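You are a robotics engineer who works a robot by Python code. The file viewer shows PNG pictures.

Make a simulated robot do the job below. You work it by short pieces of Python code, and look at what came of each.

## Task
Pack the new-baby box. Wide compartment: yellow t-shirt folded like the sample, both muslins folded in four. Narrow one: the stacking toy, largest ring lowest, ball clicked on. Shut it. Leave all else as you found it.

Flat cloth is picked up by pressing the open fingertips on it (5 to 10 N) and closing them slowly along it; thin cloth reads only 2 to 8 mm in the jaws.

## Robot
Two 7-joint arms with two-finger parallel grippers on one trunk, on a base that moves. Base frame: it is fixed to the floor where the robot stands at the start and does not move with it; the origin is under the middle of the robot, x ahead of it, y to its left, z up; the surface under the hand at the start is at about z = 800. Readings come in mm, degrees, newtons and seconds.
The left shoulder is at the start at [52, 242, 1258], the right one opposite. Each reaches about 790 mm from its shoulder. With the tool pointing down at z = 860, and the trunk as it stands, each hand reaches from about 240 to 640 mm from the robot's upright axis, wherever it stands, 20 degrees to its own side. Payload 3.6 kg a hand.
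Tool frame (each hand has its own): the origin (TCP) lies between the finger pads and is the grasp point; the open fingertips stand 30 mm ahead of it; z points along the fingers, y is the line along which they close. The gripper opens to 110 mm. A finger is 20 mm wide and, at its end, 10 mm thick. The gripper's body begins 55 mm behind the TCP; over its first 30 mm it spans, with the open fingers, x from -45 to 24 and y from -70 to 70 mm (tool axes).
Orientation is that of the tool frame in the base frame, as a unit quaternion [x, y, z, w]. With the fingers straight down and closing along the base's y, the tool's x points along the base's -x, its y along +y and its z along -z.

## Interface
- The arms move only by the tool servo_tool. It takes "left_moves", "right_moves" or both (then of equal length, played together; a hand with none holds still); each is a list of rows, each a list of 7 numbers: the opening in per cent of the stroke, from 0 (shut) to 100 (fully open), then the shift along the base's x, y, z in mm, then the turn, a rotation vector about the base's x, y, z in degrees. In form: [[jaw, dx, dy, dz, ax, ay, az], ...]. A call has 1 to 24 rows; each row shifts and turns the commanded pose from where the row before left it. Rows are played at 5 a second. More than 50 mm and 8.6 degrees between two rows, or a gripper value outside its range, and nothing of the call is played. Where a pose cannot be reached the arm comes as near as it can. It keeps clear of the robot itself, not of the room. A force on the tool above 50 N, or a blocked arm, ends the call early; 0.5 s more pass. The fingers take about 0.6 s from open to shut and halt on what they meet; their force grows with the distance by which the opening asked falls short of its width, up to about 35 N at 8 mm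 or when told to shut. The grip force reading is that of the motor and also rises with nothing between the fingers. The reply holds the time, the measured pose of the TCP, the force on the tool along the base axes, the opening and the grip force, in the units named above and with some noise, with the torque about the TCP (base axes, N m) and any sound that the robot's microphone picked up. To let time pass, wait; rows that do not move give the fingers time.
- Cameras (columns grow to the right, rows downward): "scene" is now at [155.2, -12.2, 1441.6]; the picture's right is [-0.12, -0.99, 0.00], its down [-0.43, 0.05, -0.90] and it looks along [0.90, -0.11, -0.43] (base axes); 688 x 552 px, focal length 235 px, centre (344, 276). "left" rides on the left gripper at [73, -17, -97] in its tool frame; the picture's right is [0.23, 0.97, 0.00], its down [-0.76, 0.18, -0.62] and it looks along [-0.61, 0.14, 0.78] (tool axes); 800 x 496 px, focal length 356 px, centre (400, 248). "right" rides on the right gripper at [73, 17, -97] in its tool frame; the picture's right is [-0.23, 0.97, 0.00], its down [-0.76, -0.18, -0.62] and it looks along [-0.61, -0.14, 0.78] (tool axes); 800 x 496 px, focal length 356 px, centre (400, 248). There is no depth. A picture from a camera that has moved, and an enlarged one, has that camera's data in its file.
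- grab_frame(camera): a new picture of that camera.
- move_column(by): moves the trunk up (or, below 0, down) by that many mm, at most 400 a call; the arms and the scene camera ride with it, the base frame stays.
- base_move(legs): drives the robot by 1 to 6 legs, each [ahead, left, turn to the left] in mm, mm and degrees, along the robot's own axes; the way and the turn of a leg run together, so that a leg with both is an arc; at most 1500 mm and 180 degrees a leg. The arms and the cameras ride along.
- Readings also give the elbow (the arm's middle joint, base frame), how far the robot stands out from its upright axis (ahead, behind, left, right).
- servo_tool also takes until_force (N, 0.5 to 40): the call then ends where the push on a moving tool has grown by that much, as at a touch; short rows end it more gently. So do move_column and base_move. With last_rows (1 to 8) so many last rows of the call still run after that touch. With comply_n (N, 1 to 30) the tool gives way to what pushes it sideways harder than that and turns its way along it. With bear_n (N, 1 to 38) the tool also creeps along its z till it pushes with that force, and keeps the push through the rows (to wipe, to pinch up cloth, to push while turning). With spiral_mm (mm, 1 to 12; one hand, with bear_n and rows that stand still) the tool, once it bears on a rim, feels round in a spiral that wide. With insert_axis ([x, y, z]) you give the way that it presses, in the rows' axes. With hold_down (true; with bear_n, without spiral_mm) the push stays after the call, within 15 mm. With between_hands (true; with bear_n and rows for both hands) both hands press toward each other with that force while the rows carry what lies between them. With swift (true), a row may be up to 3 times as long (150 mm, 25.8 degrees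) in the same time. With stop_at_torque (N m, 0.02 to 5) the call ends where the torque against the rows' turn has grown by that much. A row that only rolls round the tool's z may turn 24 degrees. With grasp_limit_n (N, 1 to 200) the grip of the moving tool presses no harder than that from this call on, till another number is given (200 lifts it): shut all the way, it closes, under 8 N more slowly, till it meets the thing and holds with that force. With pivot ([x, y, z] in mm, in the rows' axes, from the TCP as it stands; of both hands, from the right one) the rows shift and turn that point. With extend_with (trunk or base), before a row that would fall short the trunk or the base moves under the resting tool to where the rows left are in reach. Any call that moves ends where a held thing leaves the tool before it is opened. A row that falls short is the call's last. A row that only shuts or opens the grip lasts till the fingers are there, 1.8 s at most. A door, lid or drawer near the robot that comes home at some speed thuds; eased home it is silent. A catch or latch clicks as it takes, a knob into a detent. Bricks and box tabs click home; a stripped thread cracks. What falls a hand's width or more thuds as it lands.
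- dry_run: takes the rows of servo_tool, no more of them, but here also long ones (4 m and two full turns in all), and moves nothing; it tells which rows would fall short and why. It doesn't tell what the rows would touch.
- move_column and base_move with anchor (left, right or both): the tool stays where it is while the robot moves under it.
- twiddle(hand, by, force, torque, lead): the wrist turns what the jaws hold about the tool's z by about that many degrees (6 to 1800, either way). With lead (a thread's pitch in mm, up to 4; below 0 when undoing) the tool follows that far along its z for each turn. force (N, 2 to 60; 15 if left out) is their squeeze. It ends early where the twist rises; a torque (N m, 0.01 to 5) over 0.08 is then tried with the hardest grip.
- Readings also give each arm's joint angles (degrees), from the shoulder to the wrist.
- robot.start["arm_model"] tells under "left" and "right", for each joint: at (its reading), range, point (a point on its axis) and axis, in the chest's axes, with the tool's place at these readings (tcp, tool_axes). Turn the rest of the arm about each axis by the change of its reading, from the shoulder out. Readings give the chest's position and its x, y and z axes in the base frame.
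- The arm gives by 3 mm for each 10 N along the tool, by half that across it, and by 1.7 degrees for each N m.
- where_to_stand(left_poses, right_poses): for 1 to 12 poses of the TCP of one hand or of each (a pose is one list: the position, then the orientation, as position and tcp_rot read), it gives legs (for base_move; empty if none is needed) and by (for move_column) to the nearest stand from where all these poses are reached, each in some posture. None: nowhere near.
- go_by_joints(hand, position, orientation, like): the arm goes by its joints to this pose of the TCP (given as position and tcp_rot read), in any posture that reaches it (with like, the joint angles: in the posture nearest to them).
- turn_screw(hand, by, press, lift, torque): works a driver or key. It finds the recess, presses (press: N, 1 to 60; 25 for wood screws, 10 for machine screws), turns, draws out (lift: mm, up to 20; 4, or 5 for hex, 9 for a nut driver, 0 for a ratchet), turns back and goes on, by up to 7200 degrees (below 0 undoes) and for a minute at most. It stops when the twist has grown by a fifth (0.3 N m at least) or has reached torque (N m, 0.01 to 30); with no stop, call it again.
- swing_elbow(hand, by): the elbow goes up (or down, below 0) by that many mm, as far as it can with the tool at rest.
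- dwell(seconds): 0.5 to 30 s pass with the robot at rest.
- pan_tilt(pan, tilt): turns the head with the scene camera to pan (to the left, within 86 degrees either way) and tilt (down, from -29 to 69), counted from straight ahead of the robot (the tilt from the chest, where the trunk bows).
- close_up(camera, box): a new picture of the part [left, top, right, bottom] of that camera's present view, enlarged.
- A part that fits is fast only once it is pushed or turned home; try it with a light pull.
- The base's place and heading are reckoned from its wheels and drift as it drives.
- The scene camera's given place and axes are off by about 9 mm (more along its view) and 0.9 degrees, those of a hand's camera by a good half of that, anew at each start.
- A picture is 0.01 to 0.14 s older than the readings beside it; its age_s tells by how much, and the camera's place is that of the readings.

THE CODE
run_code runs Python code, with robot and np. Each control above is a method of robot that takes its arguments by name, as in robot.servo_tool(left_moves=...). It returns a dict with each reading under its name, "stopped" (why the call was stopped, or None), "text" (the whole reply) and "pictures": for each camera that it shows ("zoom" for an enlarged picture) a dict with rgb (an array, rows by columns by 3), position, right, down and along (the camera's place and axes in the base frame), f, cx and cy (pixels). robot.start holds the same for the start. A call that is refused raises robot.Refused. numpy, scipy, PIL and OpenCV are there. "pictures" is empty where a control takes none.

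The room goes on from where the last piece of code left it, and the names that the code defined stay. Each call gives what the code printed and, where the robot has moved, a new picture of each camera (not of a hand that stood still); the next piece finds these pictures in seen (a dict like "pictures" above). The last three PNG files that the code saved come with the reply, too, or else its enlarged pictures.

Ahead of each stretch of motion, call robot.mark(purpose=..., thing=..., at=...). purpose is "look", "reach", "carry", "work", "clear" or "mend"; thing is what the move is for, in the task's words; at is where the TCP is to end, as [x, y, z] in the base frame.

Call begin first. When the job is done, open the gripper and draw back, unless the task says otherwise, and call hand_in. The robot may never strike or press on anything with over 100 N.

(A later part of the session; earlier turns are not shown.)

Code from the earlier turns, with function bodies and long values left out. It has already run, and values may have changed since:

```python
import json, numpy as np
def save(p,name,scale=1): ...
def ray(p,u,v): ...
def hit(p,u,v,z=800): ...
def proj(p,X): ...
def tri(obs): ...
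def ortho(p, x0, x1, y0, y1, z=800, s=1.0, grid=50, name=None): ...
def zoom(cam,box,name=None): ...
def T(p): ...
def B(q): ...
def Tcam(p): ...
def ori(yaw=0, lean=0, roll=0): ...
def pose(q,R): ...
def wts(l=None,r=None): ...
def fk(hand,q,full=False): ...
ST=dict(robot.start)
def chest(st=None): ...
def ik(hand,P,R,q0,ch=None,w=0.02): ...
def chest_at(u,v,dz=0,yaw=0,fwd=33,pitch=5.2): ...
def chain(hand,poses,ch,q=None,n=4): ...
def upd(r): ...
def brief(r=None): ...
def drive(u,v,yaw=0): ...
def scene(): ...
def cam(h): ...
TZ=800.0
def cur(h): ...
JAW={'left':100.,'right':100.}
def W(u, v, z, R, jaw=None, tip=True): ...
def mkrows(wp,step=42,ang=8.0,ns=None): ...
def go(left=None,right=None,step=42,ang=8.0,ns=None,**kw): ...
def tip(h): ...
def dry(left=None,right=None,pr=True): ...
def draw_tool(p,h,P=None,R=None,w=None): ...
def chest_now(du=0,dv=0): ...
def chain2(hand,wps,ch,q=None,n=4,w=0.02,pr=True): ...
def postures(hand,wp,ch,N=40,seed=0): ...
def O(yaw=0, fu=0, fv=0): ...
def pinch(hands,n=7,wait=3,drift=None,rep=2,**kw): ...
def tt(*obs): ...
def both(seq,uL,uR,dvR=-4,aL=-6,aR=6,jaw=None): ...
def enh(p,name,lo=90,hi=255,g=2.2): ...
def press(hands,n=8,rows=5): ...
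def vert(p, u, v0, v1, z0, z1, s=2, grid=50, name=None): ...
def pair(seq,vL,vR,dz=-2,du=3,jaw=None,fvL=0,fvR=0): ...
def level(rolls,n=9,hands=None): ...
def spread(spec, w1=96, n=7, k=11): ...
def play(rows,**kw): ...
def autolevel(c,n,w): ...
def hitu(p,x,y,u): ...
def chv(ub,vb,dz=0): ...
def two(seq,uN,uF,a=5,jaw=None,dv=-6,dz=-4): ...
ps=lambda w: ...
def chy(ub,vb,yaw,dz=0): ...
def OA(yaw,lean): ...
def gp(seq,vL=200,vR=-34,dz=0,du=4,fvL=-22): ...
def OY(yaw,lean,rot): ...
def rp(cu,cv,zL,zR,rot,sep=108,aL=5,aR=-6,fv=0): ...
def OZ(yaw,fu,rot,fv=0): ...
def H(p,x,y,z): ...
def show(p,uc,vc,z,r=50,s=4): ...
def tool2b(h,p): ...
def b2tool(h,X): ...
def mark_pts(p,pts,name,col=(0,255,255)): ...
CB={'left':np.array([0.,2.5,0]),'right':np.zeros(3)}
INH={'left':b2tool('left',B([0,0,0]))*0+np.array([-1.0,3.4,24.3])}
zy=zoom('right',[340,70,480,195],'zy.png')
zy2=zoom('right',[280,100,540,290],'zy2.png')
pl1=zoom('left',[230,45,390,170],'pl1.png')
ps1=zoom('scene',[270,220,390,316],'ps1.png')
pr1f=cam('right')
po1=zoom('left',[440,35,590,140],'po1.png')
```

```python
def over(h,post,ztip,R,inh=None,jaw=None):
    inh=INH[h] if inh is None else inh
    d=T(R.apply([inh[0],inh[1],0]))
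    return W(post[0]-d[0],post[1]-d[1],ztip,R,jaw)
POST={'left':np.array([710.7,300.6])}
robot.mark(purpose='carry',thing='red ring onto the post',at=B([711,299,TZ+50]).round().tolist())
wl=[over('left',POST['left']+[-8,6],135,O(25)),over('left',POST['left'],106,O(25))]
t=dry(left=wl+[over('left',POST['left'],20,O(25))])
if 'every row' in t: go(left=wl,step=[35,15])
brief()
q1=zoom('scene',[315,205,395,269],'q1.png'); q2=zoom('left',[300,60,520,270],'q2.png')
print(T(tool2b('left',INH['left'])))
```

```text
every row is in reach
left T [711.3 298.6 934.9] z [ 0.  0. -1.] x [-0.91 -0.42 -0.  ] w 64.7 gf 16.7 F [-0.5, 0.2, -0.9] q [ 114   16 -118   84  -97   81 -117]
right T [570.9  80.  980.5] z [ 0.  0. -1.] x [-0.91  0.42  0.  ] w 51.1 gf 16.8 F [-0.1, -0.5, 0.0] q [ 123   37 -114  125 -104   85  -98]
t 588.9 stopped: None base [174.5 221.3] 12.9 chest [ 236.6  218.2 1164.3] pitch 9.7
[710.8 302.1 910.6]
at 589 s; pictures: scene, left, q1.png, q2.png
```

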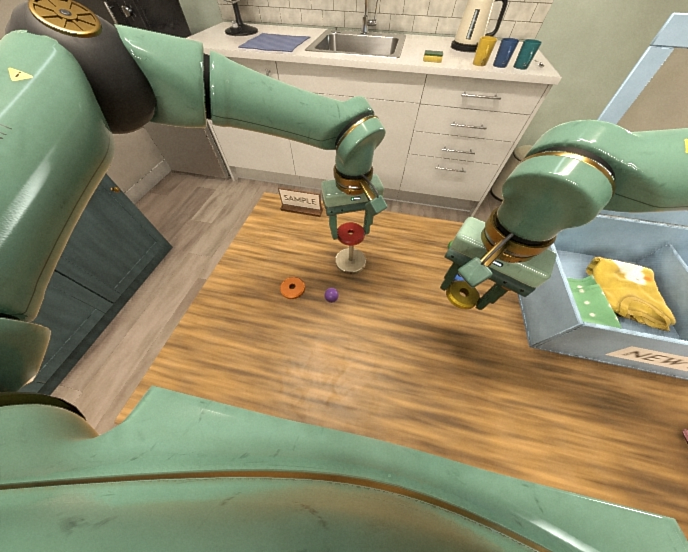

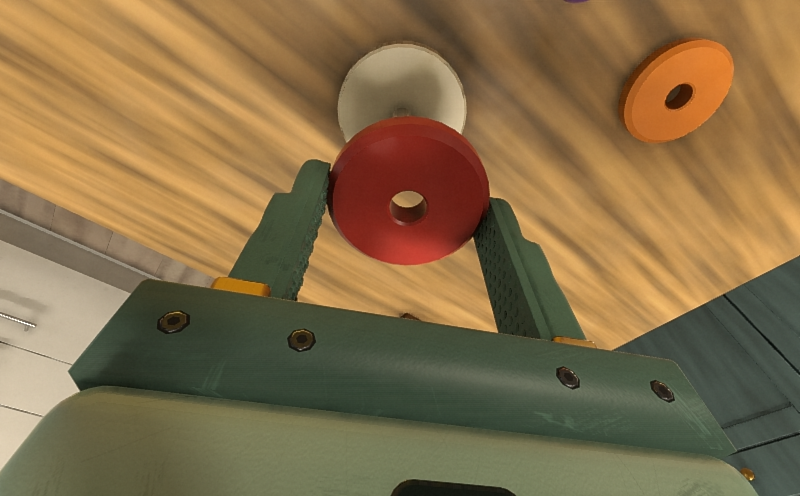

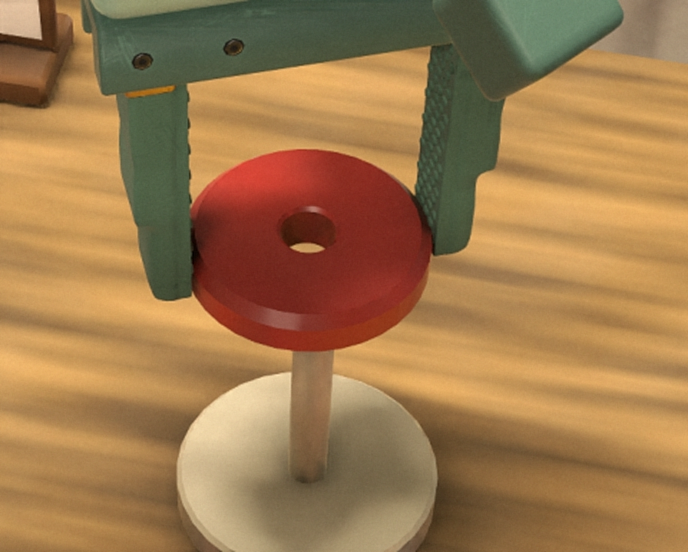

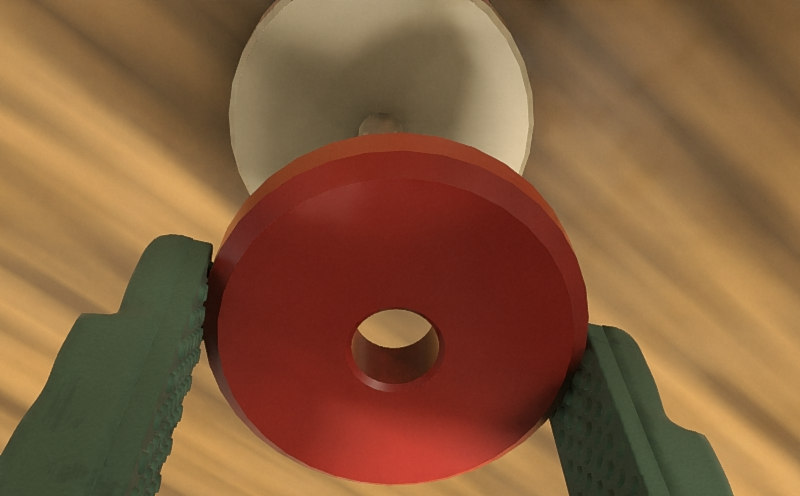

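```python
print('foot',H(q2,380,133,10),tt((q2,380,133),(pl1,381,256)))
print('scene hole',H(q1,308,229,116),H(q1,308,229,114),'foot',H(q1,308,474,13))
POST['left']=np.array([710.7,299.8])
r=go(left=[over('left',POST['left'],101,O(25)),over('left',POST['left'],78,O(25))],step=[6,5],until_force=3)
print(tip('left'),ST['left_wrist_force'],r['stopped'])
if not r['stopped']:
    r=go(left=[over('left',POST['left'],30,O(25))],step=20)
    print(tip('left'),ST['left_wrist_force'],r['stopped'])
q3=zoom('scene',[315,215,395,279],'q3.png')
```

```text
foot [710.3 298.8] (array([712.5, 300.5,   3.7]), [array([-0.1,  2.7]), array([ 0. , -3.7])])
scene hole [709.5 298. ] [711.4 298.4] foot [709.7 295.6]
[711.3 296.1  78.7] [-0.1, 0.1, -0.6] None
[711.1 296.6  29.6] [-0.4, 0.0, -0.8] None
at 592 s; pictures: scene, left, q3.png
```

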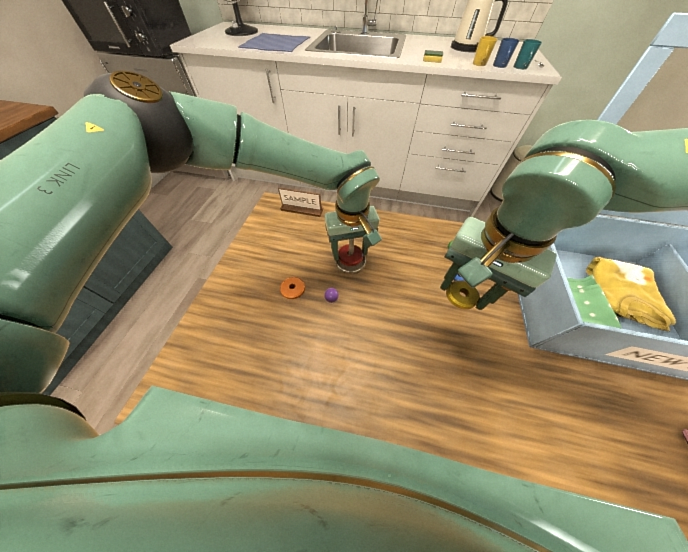

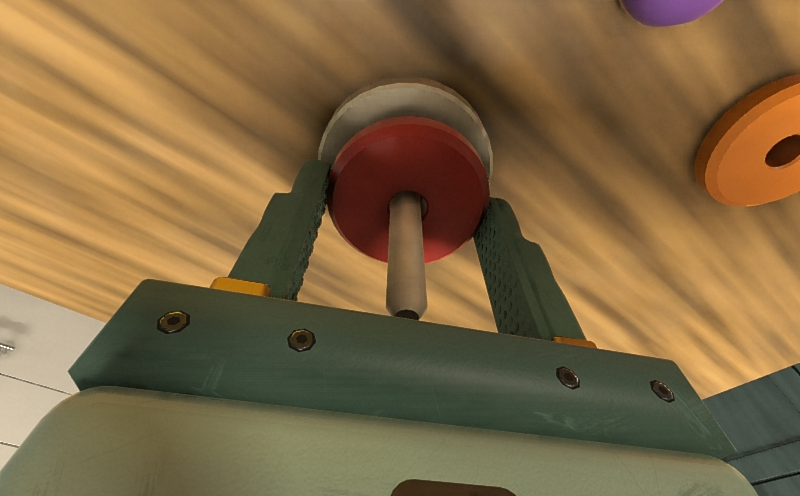

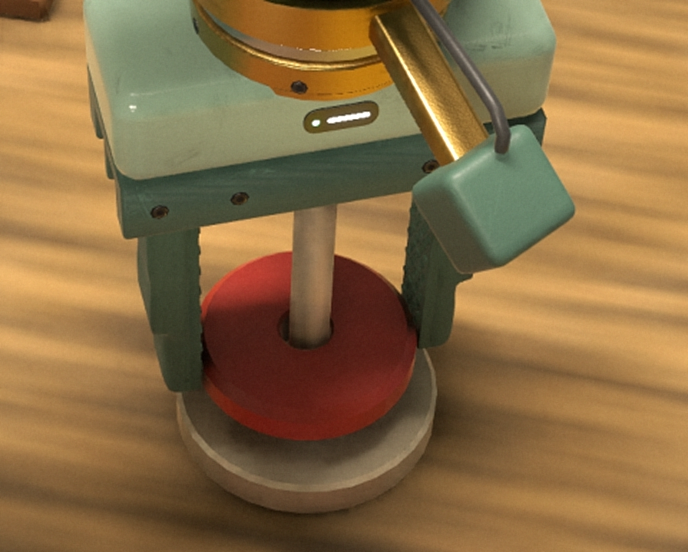

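```python
POST['left']=np.array([710.6,299.0])
r=go(left=[over('left',POST['left'],19,O(25))],step=6,until_force=3)
print(tip('left'),ST['left_wrist_force'],r['stopped'])
t0=tip('left')
robot.mark(purpose='reach',thing='orange ring',at=B([601,421,TZ+33]).round().tolist())
JAW['left']=ST['left_gripper_width']/1.1
go(left=[W(t0[0],t0[1],t0[2],O(25),78),W(t0[0],t0[1],t0[2]+8,O(25),80),W(t0[0]-3,t0[1]+3,100,O(25),80),W(670,345,122,O(25),80),W(620,400,100,O(25),80),W(601,421,55,O(25),78)],ns=[2,1,0,0,0,0])
brief()
po2=zoom('left',[320,60,500,220],'po2.png')
```

```text
[711.6 295.2  19.2] [-0.3, 0.1, -0.6] None
left T [601.  421.2 885.4] z [ 0. -0. -1.] x [-0.91 -0.42 -0.  ] w 78.0 gf 0.0 F [-0.1, -0.3, -0.7] q [ 116   43 -127  119 -112   73 -103]
right T [570.8  79.9 980.6] z [ 0.  0. -1.] x [-0.91  0.42  0.  ] w 51.1 gf 16.7 F [0.4, -0.6, -0.1] q [ 123   37 -114  125 -104   85  -98]
t 595.1 stopped: None base [174.5 221.3] 12.9 chest [ 236.4  218.2 1164.3] pitch 9.7
at 595 s; pictures: scene, left, po2.png
```

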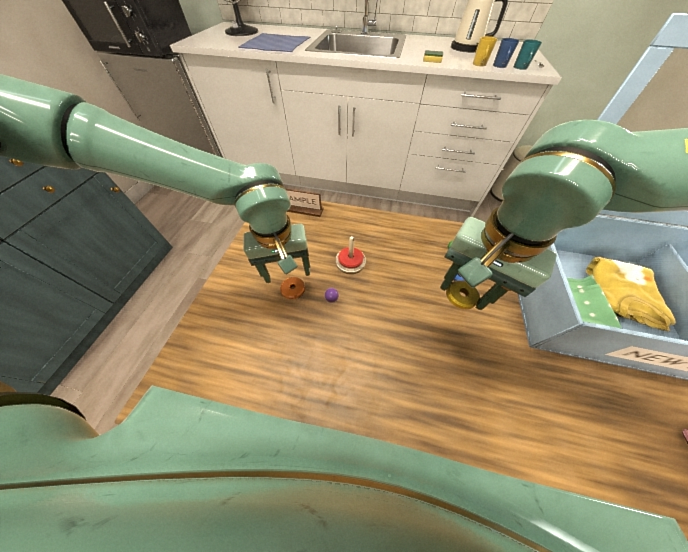

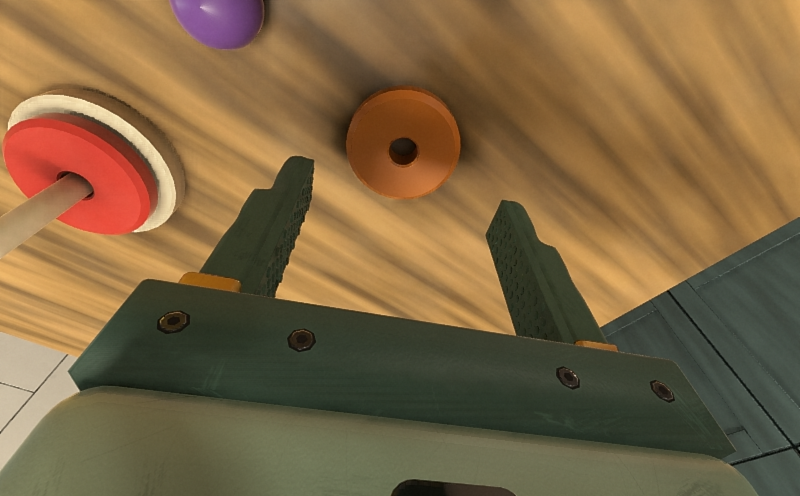

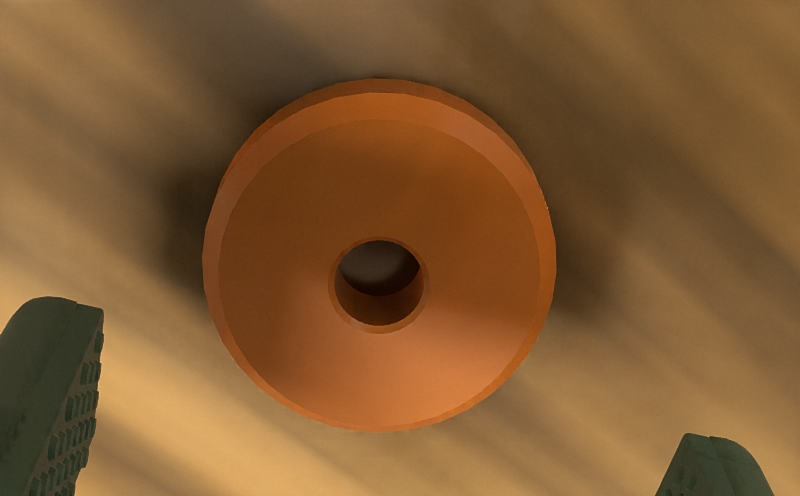

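```python
def grab(h,X,R,z,jaw):
    c=T(X-R.apply(CB[h]));print('grasp at',c)
    go(**{h:[W(c[0],c[1],z+20,R,jaw+2),W(c[0],c[1],z,R,jaw)]},step=[30,11])
    print(tip(h),ST[h+'_wrist_force'])
    play({h:[[0,0,0,0,0,0,0]]},grasp_limit_n=18)
    print('w',ST[h+'_gripper_width'],'gf',ST[h+'_finger_force'],tip(h))
X=hit(po2,378,285,TZ+10);print(T(X))
grab('left',X,O(25),3.5,74)
po3=zoom('left',[280,100,540,290],'po3.png')
s3=zoom('scene',[315,215,395,279],'s3.png')
```

```text
[600.6 422.6 810. ]
grasp at [601.7 420.3 810. ]
[601.4 420.4   2.9] [-0.3, 0.2, -0.8]
w 56.9 gf 16.9 [601.2 420.1   3.9]
at 598 s; pictures: scene, left, po3.png, s3.png
```

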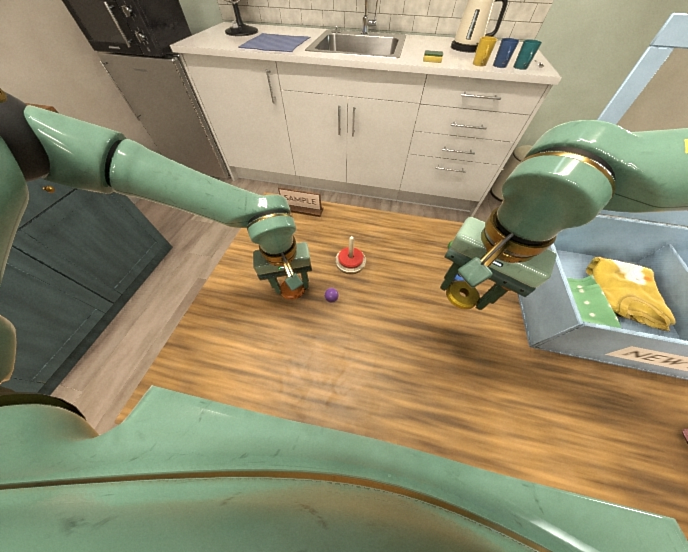

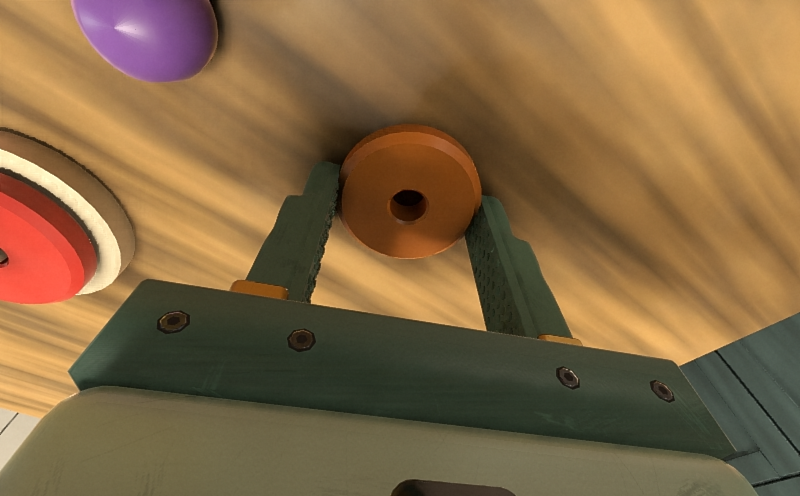

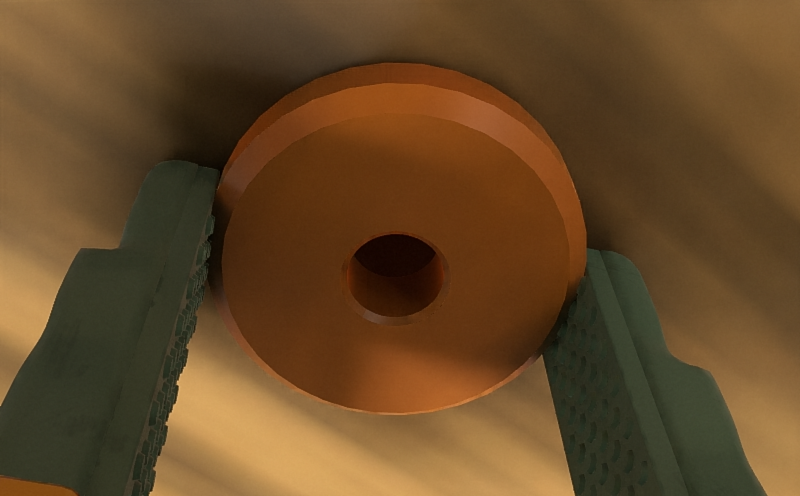

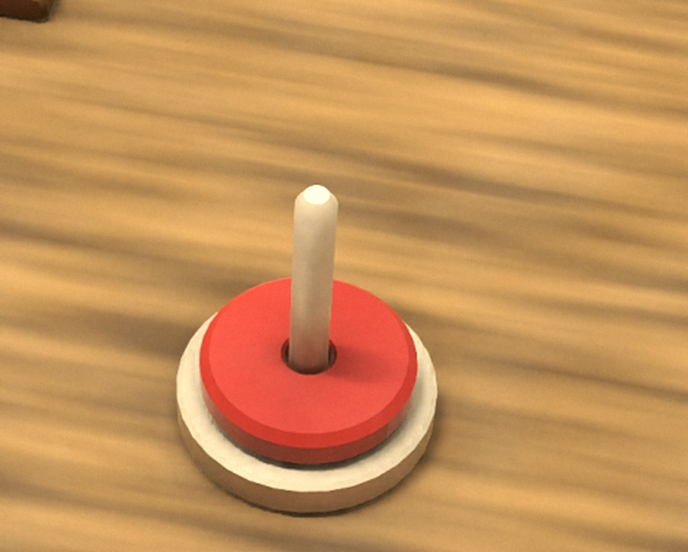

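```python
INH['left']=b2tool('left',hit(po3,396,278,TZ+10));print(INH['left'])
robot.mark(purpose='carry',thing='orange ring onto the post',at=B([711,296,TZ+61]).round().tolist())
Pp=POST['left']
go(left=[W(603,418,45,O(25)),W(640,378,105,O(25)),over('left',Pp+[-14,15],116,O(25)),over('left',Pp,104,O(25))],step=[30,42,42,11])
print(tip('left'),T(tool2b('left',INH['left'])))
r=go(left=[over('left',Pp,100,O(25)),over('left',Pp,80,O(25))],step=[6,5],until_force=3)
print(tip('left'),ST['left_wrist_force'],r['stopped'])
if not r['stopped']:
    r=go(left=[over('left',Pp,42,O(25)),over('left',Pp,32,O(25))],step=[20,10])
    print(tip('left'),ST['left_wrist_force'],r['stopped'])
q3=zoom('scene',[315,215,395,279],'q3.png')
```

```text
[-0.14447298  3.42368351 23.89548806]
[712.2 296.  103.5] [710.9 299.2 909.6]
[711.8 295.5  80.3] [-0.1, 0.0, -0.7] None
[712.5 296.2  31.6] [-0.4, 0.2, -0.9] None
at 603 s; pictures: scene, left, q3.png
```

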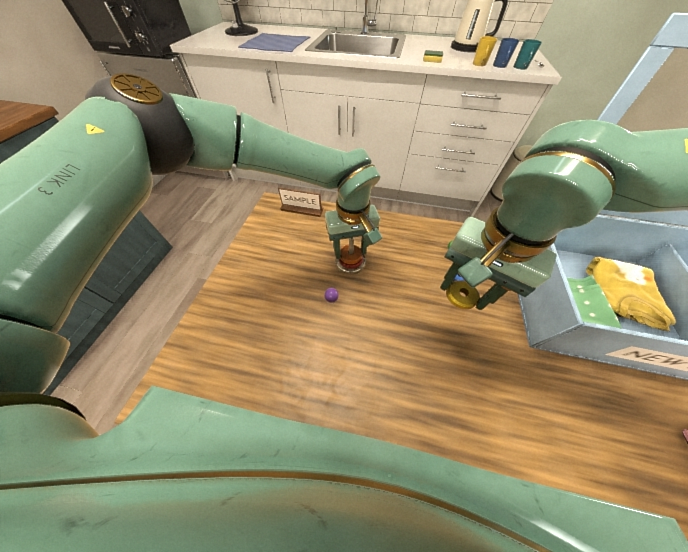

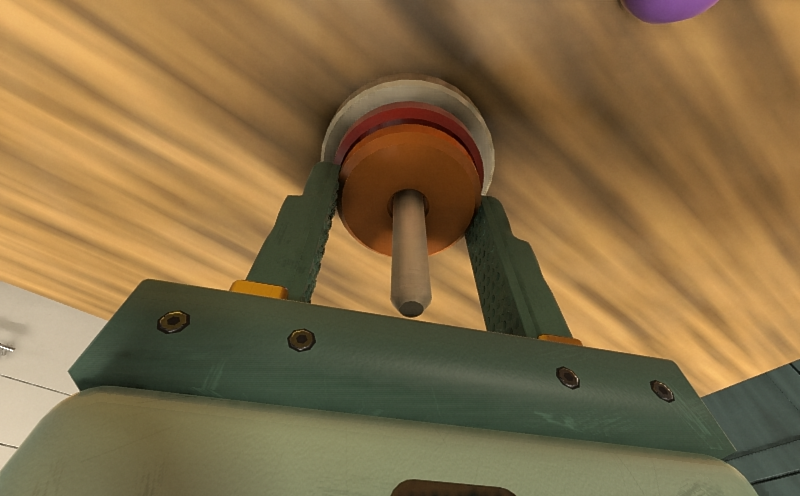

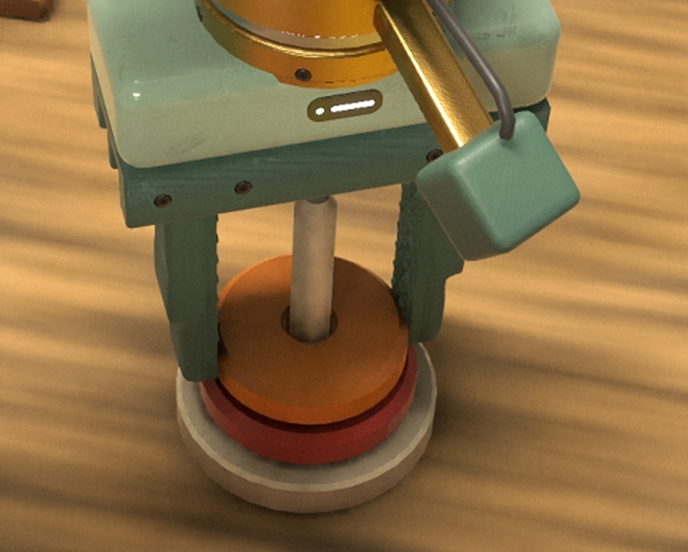

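```python
t0=tip('left');JAW['left']=ST['left_gripper_width']/1.1
robot.mark(purpose='clear',thing='orange ring',at=B([712,296,TZ+135]).round().tolist())
go(left=[W(t0[0],t0[1],t0[2],O(25),72),W(t0[0],t0[1],t0[2]+8,O(25),74),W(t0[0]-2,t0[1]+3,108,O(25),74)],ns=[2,1,0])
robot.mark(purpose='carry',thing='yellow ring onto the post',at=B([716,295,TZ+70]).round().tolist())
wl=[W(660,410,160,O(25),74),W(590,530,190,O(25),60)]
wr=[W(610,140,150,O(330)),W(690,252,138,O(320))]
t=dry(left=wl,right=wr)
if 'short' not in t: go(left=wl,right=wr)
brief()
pr2f=cam('right');save(pr2f,'pr2f.png')
```

```text
every row is in reach
left T [ 590.3  530.2 1020. ] z [ 0.   -0.01 -1.  ] x [-0.9  -0.43  0.  ] w 59.7 gf 0.0 F [-0.4, -0.4, -0.2] q [ 138   66 -125  122 -107   99 -135]
right T [689.  252.9 968.2] z [ 0. -0. -1.] x [-0.76  0.65 -0.  ] w 51.1 gf 16.6 F [-0.1, -0.5, -0.2] q [ 113    1 -110   74  -98   90  -97]
t 606.3 stopped: None base [174.5 221.3] 12.9 chest [ 236.5  218.4 1164.1] pitch 9.7
at 606 s; pictures: scene, right, left, pr2f.png
```

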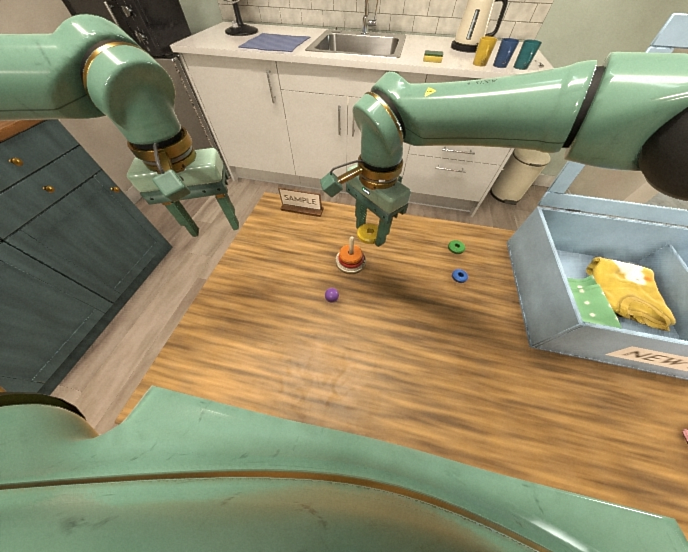

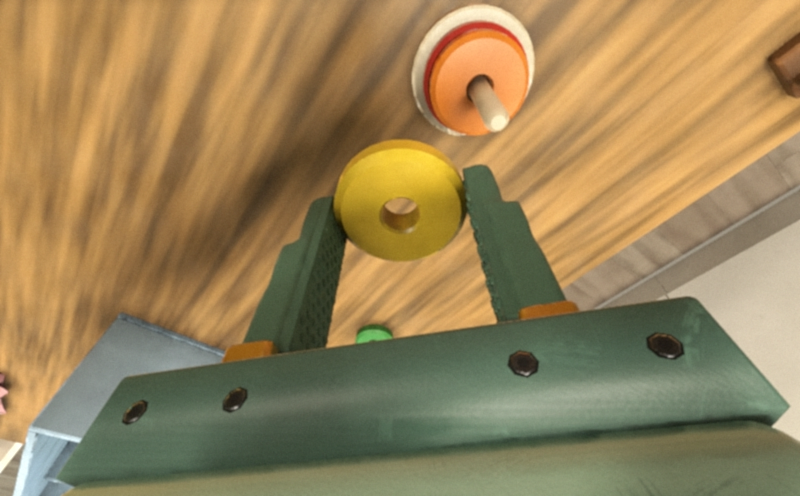

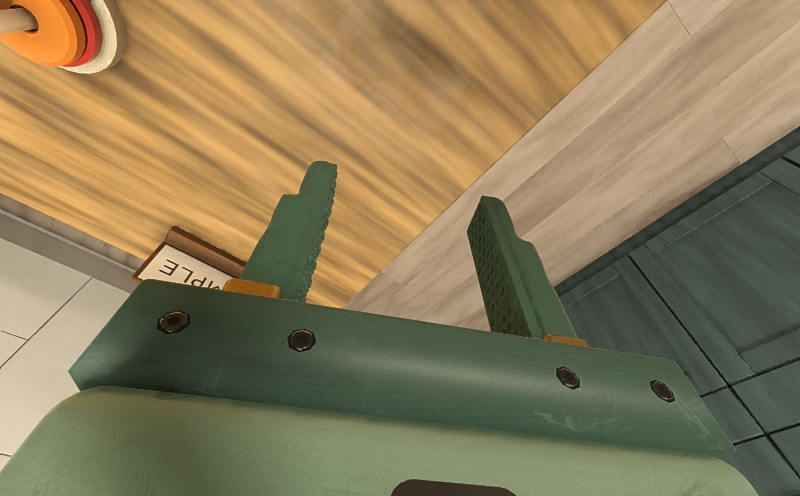

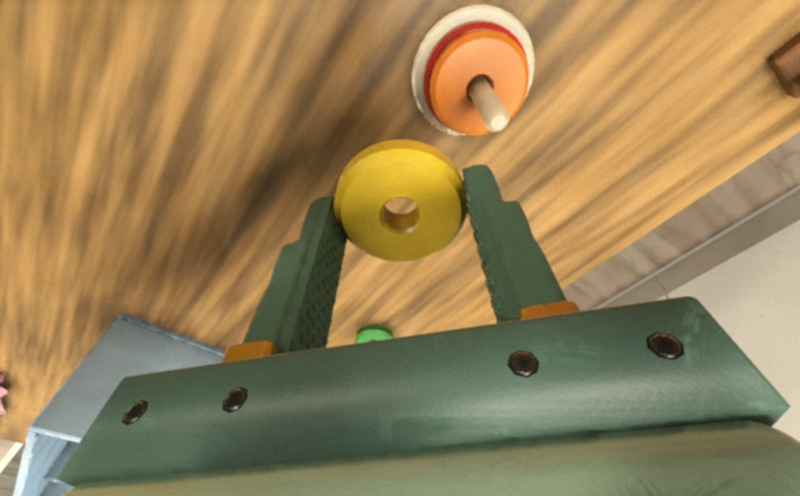

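```python
pr2=zoom('right',[370,0,590,140],'pr2.png')
ps2=zoom('scene',[320,210,400,274],'ps2.png')
```

```text
at 606 s; pictures: pr2.png, ps2.png
```

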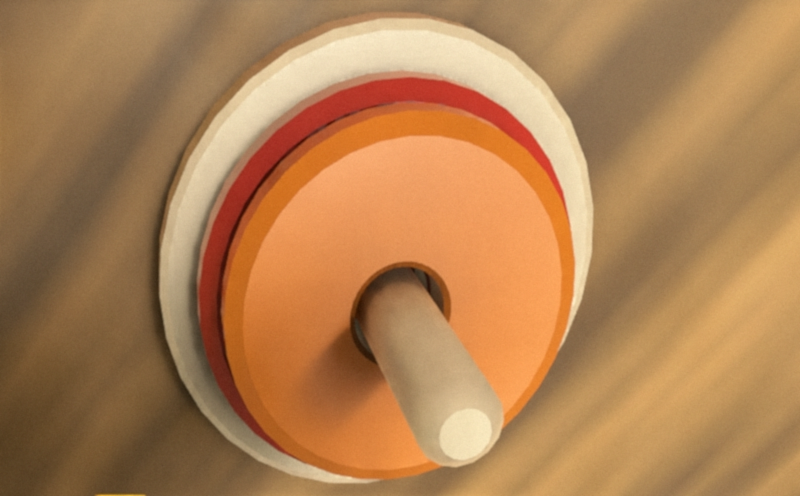

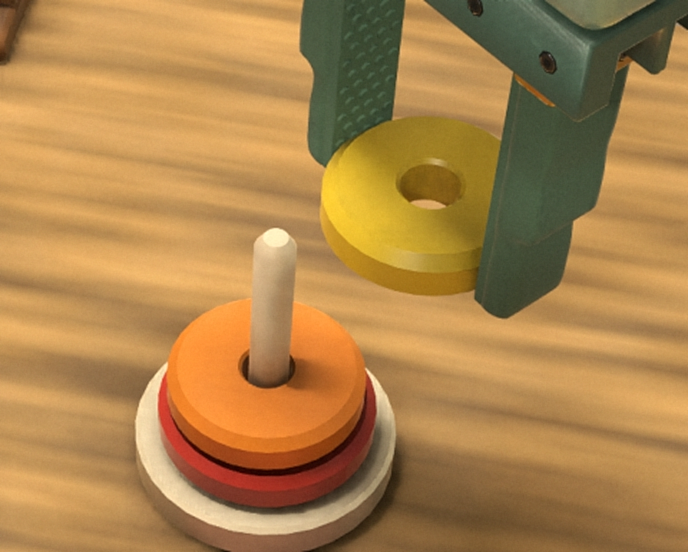

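```python
def circ(p,pts,z):
    Q=np.array([T(hit(p,x,y,TZ+z))[:2] for x,y in pts]);A=np.c_[2*Q,np.ones(len(Q))];s=np.linalg.lstsq(A,(Q**2).sum(1),rcond=None)[0]
    r=np.sqrt(s[2]+s[0]**2+s[1]**2);return s[:2].round(1),round(2*r,1),np.abs(np.linalg.norm(Q-s[:2],axis=1)-r).max().round(1)
pts=[(163,290),(170,205),(215,115),(300,42),(400,17),(500,50),(570,125),(593,215),(578,310),(210,420),(290,473),(345,484)]
for zz in (6,8,10,12): print(zz,circ(pr2,pts,zz))
for zz in (86,88,90,92,94,96): print('top',zz,H(pr2,465,434,zz))
print('scene-based: ring hole',H(ps2,431,182,151),H(ps2,431,182,153),'post top',H(ps2,276,238,95),'told ring',T(tool2b('right',INH['right'])))
```

```text
6 (array([719.3, 293.5]), np.float64(81.3), np.float64(0.7))
8 (array([718.8, 293.7]), np.float64(80.6), np.float64(0.7))
10 (array([718.2, 293.8]), np.float64(80.0), np.float64(0.7))
12 (array([717.6, 294. ]), np.float64(79.4), np.float64(0.7))
top 86 [721.1 292.1]
top 88 [720.3 292.4]
top 90 [719.4 292.6]
top 92 [718.5 292.9]
top 94 [717.7 293.1]
top 96 [716.8 293.3]
scene-based: ring hole [684.7 254.2] [682.7 254.1] post top [711.6 295. ] told ring [690.2 252.3 949.6]
at 606 s; pictures: none, as the robot has not moved
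```

```python
POST['right']=np.array([718.3,293.1]);Pp=POST['right'];RR=O(320)
def thread(h,R,zseat,ztop=101):
    Pp=POST[h]
    print(tip(h),T(tool2b(h,INH[h])))
    r=go(**{h:[over(h,Pp,ztop-4,R),over(h,Pp,max(zseat,ztop-24),R)]},step=[6,5],until_force=3)
    print(tip(h),ST[h+'_wrist_force'],r['stopped'])
    if not r['stopped'] and zseat<ztop-26:
        r=go(**{h:[over(h,Pp,zseat+6,R),over(h,Pp,zseat,R)]},step=[18,6])
        print(tip(h),ST[h+'_wrist_force'],r['stopped'])
    return r
go(right=[over('right',Pp+[-6,-9],112,RR),over('right',Pp,101,RR)],step=[25,9])
thread('right',RR,40)
q3=zoom('scene',[315,215,395,279],'q3.png')
```

```text
[717.5 293.4 100.8] [718.8 292.8 912.2]
[717.5 293.8  77.1] [-0.1, -0.7, -0.2] None
[716.6 293.9  41.2] [-0.3, -0.5, 0.9] None
at 610 s; pictures: scene, right, q3.png
```

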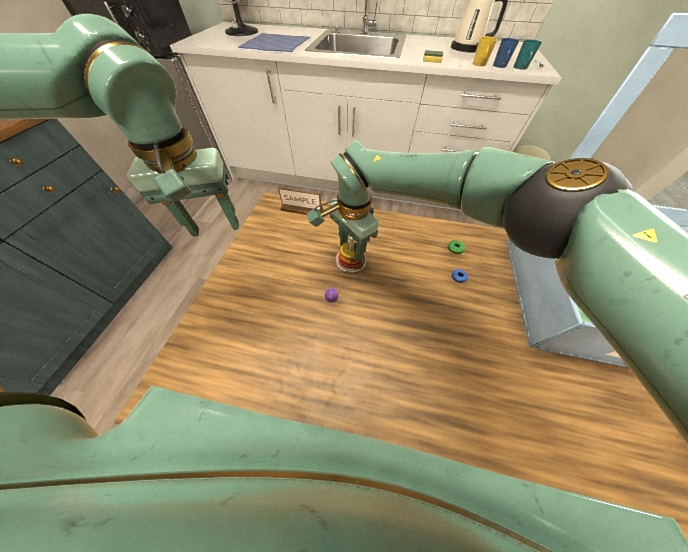

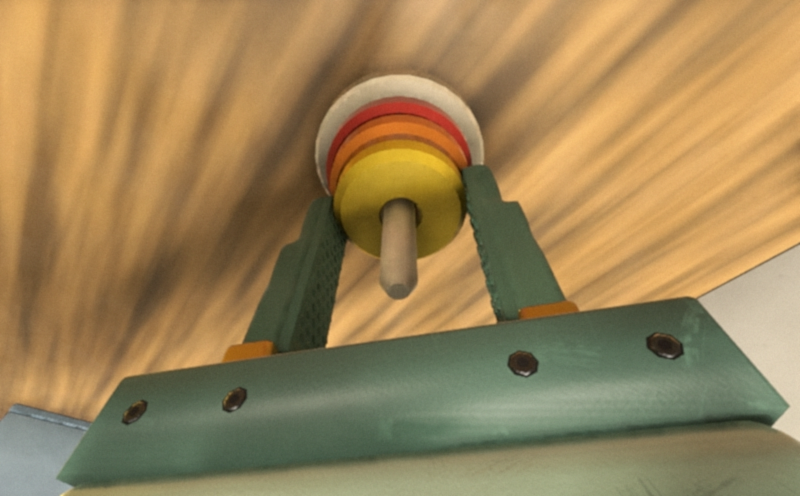

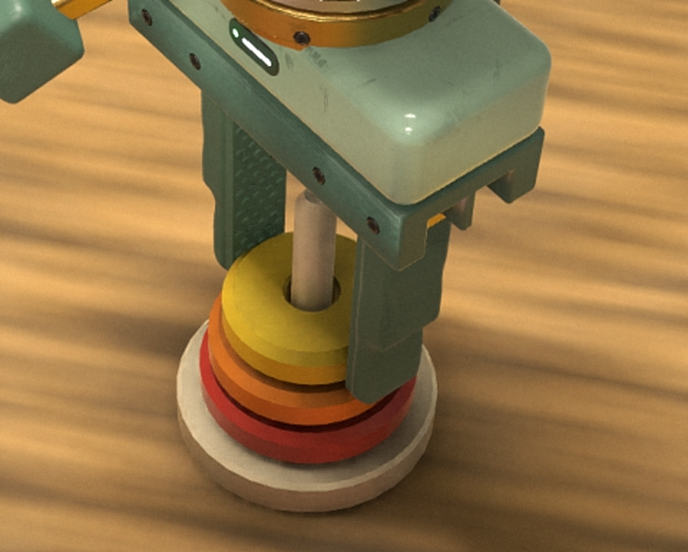

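```python
s=scene();g=H(s,457,245,14)+[6,-3];bl=H(s,460,274.5,14)+[6,-3];print(g,bl)
t0=tip('right');JAW['right']=ST['right_gripper_width']/1.1
robot.mark(purpose='reach',thing='green ring',at=B([g[0],g[1],TZ+29]).round().tolist())
wr=[W(t0[0],t0[1],t0[2],RR,66),W(t0[0],t0[1],t0[2]+8,RR,66),W(t0[0]+1,t0[1]-3,104,RR,66),W(735,240,118,RR,66),W(g[0]-10,g[1]+45,95,RR,66),W(g[0],g[1],52,RR,66)]
t=dry(right=wr+[W(g[0],g[1],-1,RR)])
if 'short' not in t: go(right=wr,ns=[2,1,0,0,0,0])
brief()
pg=zoom('right',[320,70,500,220],'pg.png')
```

```text
[825.6  20.9] [727.1  18.9]
every row is in reach
left T [ 590.6  530.2 1020.2] z [ 0.   -0.01 -1.  ] x [-0.9  -0.43  0.  ] w 59.7 gf 0.1 F [-0.1, 0.3, -1.0] q [ 138   65 -125  121 -107   99 -135]
right T [825.7  20.8 881. ] z [-0. -0. -1.] x [-0.77  0.64  0.  ] w 65.9 gf 0.1 F [-0.1, -0.1, -0.1] q [ 100   14 -117   44  -95   86 -139]
t 613.1 stopped: None base [174.5 221.3] 12.9 chest [ 236.4  218.7 1164.2] pitch 9.7
at 613 s; pictures: scene, right, pg.png
```

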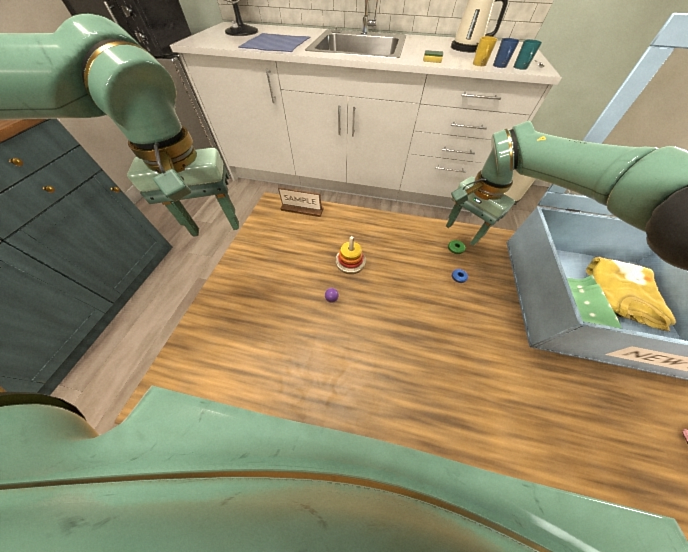

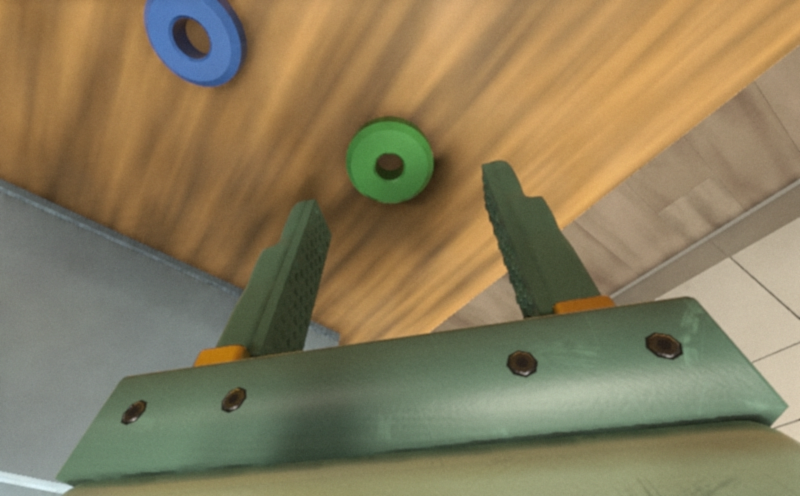

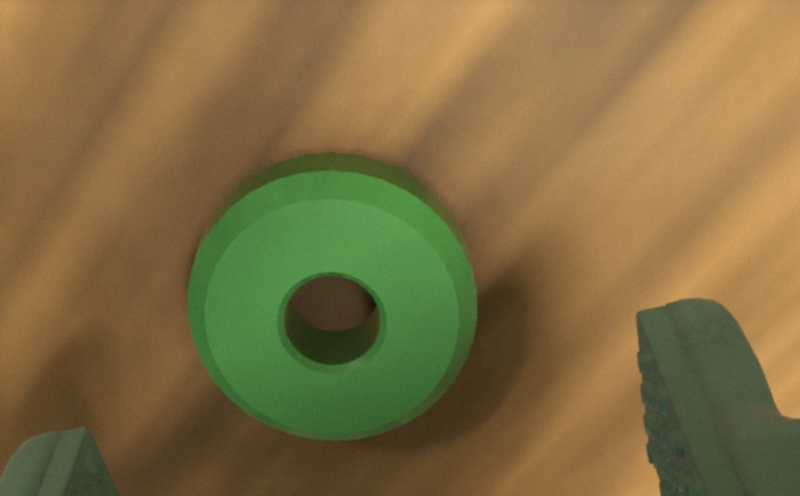

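```python
for zz in (8,10,12,14): print(zz,H(pg,332,321,zz),np.linalg.norm(hit(pg,188,305,TZ+zz-3)-hit(pg,478,305,TZ+zz-3)).round(1))
X=hit(pg,332,321,TZ+11)
grab('right',X,RR,1.0,62)
print(ST['right_wrist_force'])
pg2=zoom('right',[280,100,540,290],'pg2.png')
```

```text
8 [825.4  11.7] 45.8
10 [824.9  12.5] 45.3
12 [824.3  13.4] 44.8
14 [823.8  14.2] 44.2
grasp at [822.7  13.5 811. ]
[822.9  13.1   1.1] [0.0, -0.4, 0.2]
w 42.1 gf 16.9 [8.231e+02 1.250e+01 8.000e-01]
[-0.3, -1.0, 1.6]
at 616 s; pictures: scene, right, pg2.png
```

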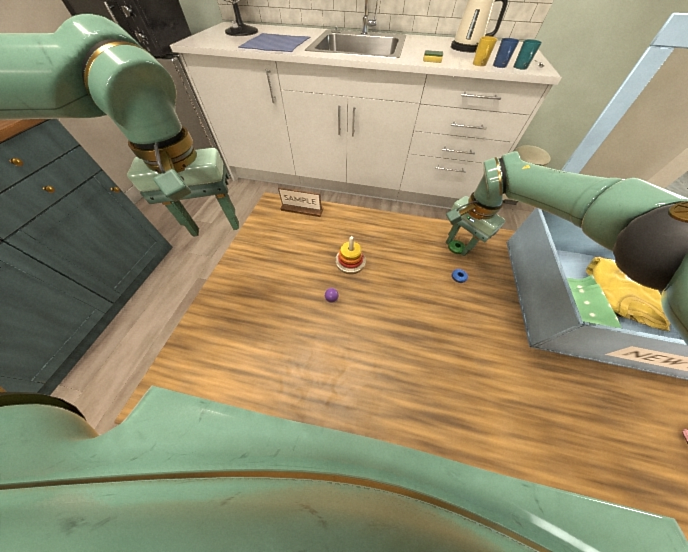

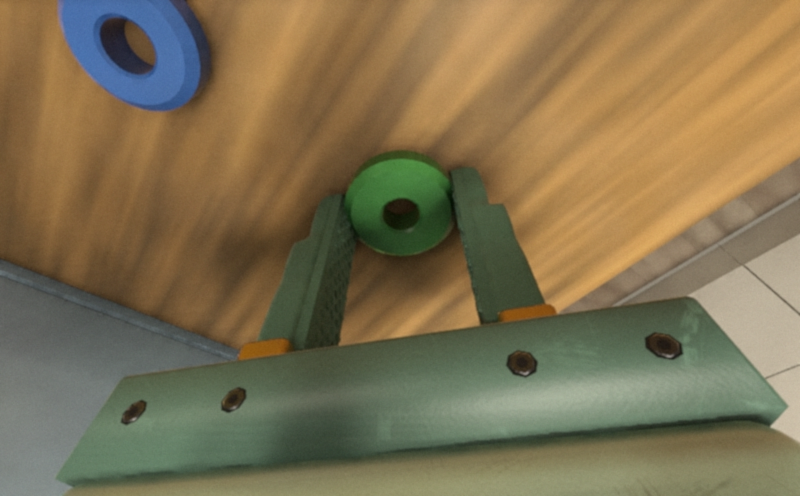

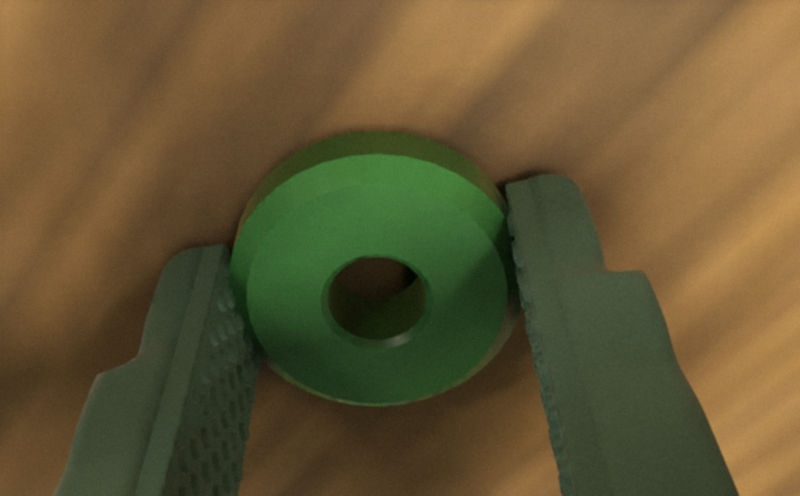

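```python
print(b2tool('right',hit(pg2,377,300,TZ+12)))
robot.mark(purpose='carry',thing='green ring onto the post',at=B([717,293,TZ+85]).round().tolist())
Pp=POST['right']
go(right=[W(820,20,40,RR),W(775,150,110,RR),over('right',Pp+[8,-22],113,RR),over('right',Pp,101,RR)],step=[30,42,42,12])
thread('right',RR,55.5)
q3=zoom('scene',[315,215,395,279],'q3.png')
```

```text
[-1.49563222  0.32182969 18.80309493]
[717.  293.8 101.1] [718.3 293.2 912.5]
[716.6 293.6  76.7] [-0.5, -0.5, -0.1] None
[717.  294.3  57.4] [-0.8, -0.5, 2.4] None
at 621 s; pictures: scene, right, q3.png
```

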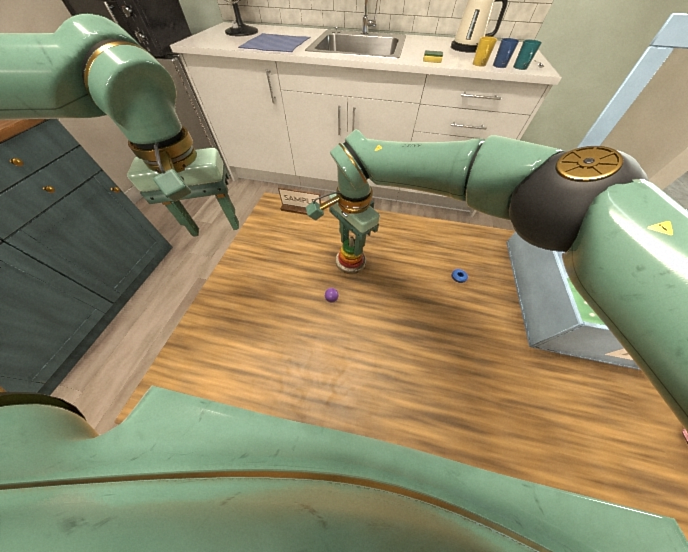

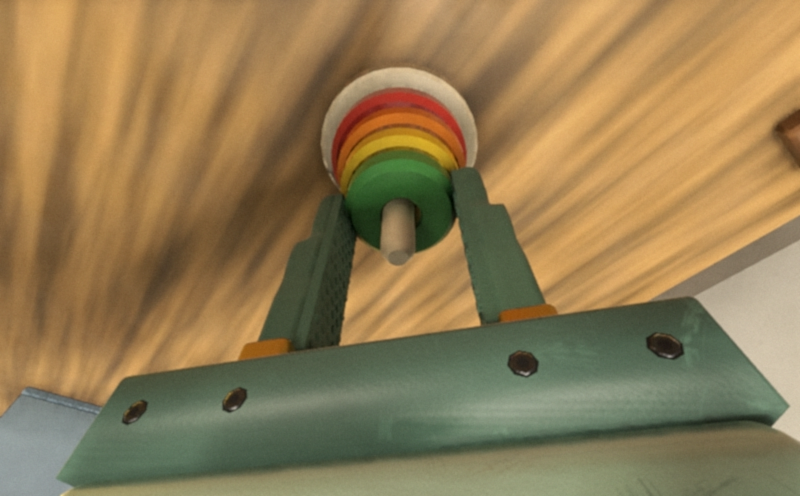

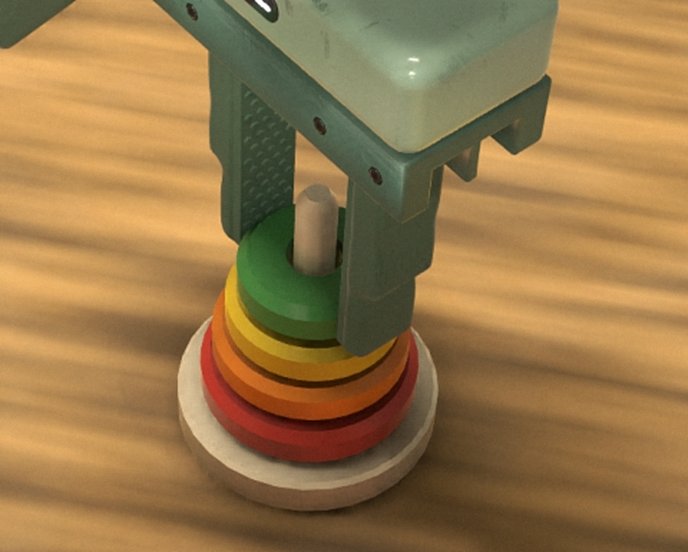

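```python
bl=H(pg2,0,0,12)*0+np.array([724.5,12.0])
t0=tip('right');JAW['right']=ST['right_gripper_width']/1.1
robot.mark(purpose='reach',thing='blue ring',at=B([bl[0],bl[1],TZ+30]).round().tolist())
wr=[W(t0[0],t0[1],t0[2],RR,58),W(t0[0],t0[1],t0[2]+8,RR,58),W(t0[0],t0[1]-3,104,RR,58),W(719,240,116,RR,58),W(bl[0],bl[1]+45,90,RR,58),W(bl[0],bl[1],48,RR,58)]
t=dry(right=wr+[W(bl[0],bl[1],-1,RR)])
if 'short' not in t: go(right=wr,ns=[2,1,0,0,0,0])
brief()
pb=zoom('right',[320,70,500,220],'pb.png')
```

```text
every row is in reach
left T [ 590.7  530.3 1020. ] z [ 0.   -0.01 -1.  ] x [-0.9  -0.43  0.  ] w 59.7 gf 0.1 F [0.0, 0.1, -0.6] q [ 138   65 -125  121 -107   99 -135]
right T [725.3  11.4 876.2] z [-0. -0. -1.] x [-0.77  0.64  0.  ] w 58.1 gf 0.3 F [-0.1, -0.3, 0.0] q [ 107   32 -120   85 -102   77 -113]
t 623.9 stopped: None base [174.5 221.3] 12.9 chest [ 236.5  218.7 1164.3] pitch 9.7
at 624 s; pictures: scene, right, pb.png
```

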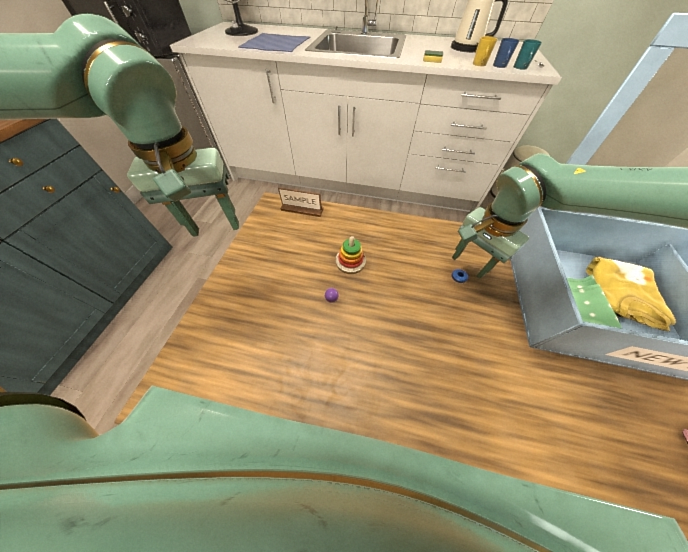

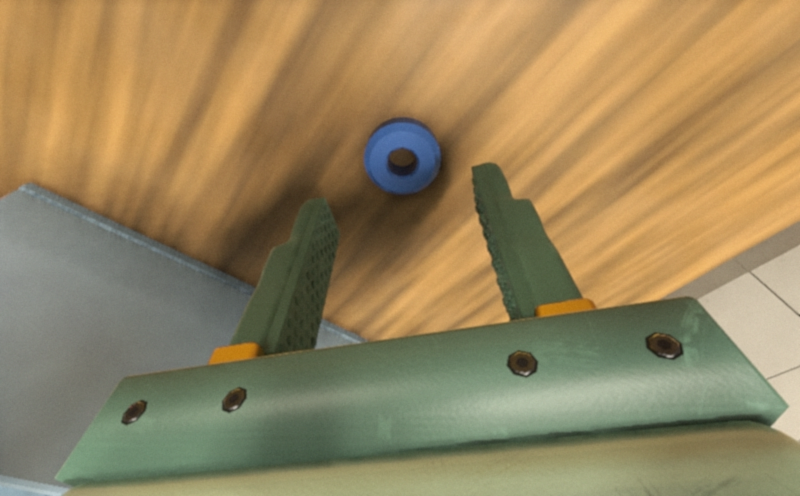

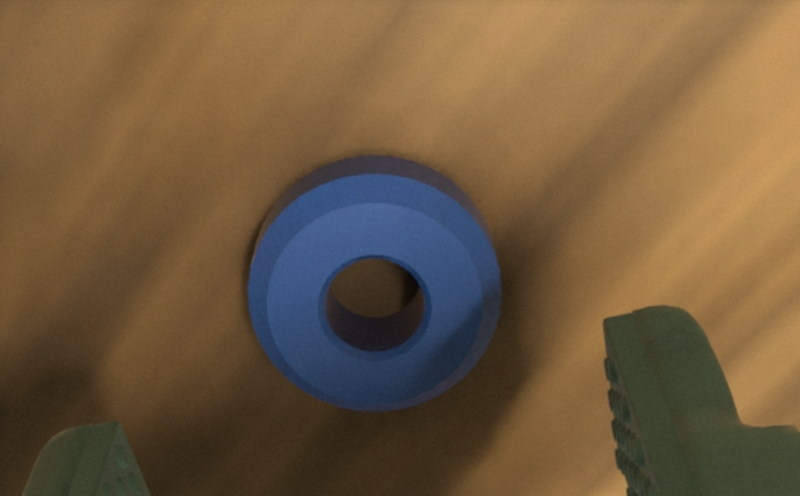

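```python
X=hit(pb,375,307,TZ+11);print(T(X))
grab('right',X,RR,0.5,54)
print(ST['right_wrist_force'])
pb2=zoom('right',[280,100,540,290],'pb2.png')
q4=zoom('scene',[315,215,395,279],'q4.png')
```

```text
[726.6  11.1 811. ]
grasp at [724.7  11.6 811. ]
[7.243e+02 1.130e+01 3.000e-01] [0.2, -0.7, -0.1]
w 37.1 gf 17.0 [723.8  11.3   0.9]
[0.0, -0.7, -0.3]
at 626 s; pictures: scene, right, pb2.png, q4.png
```

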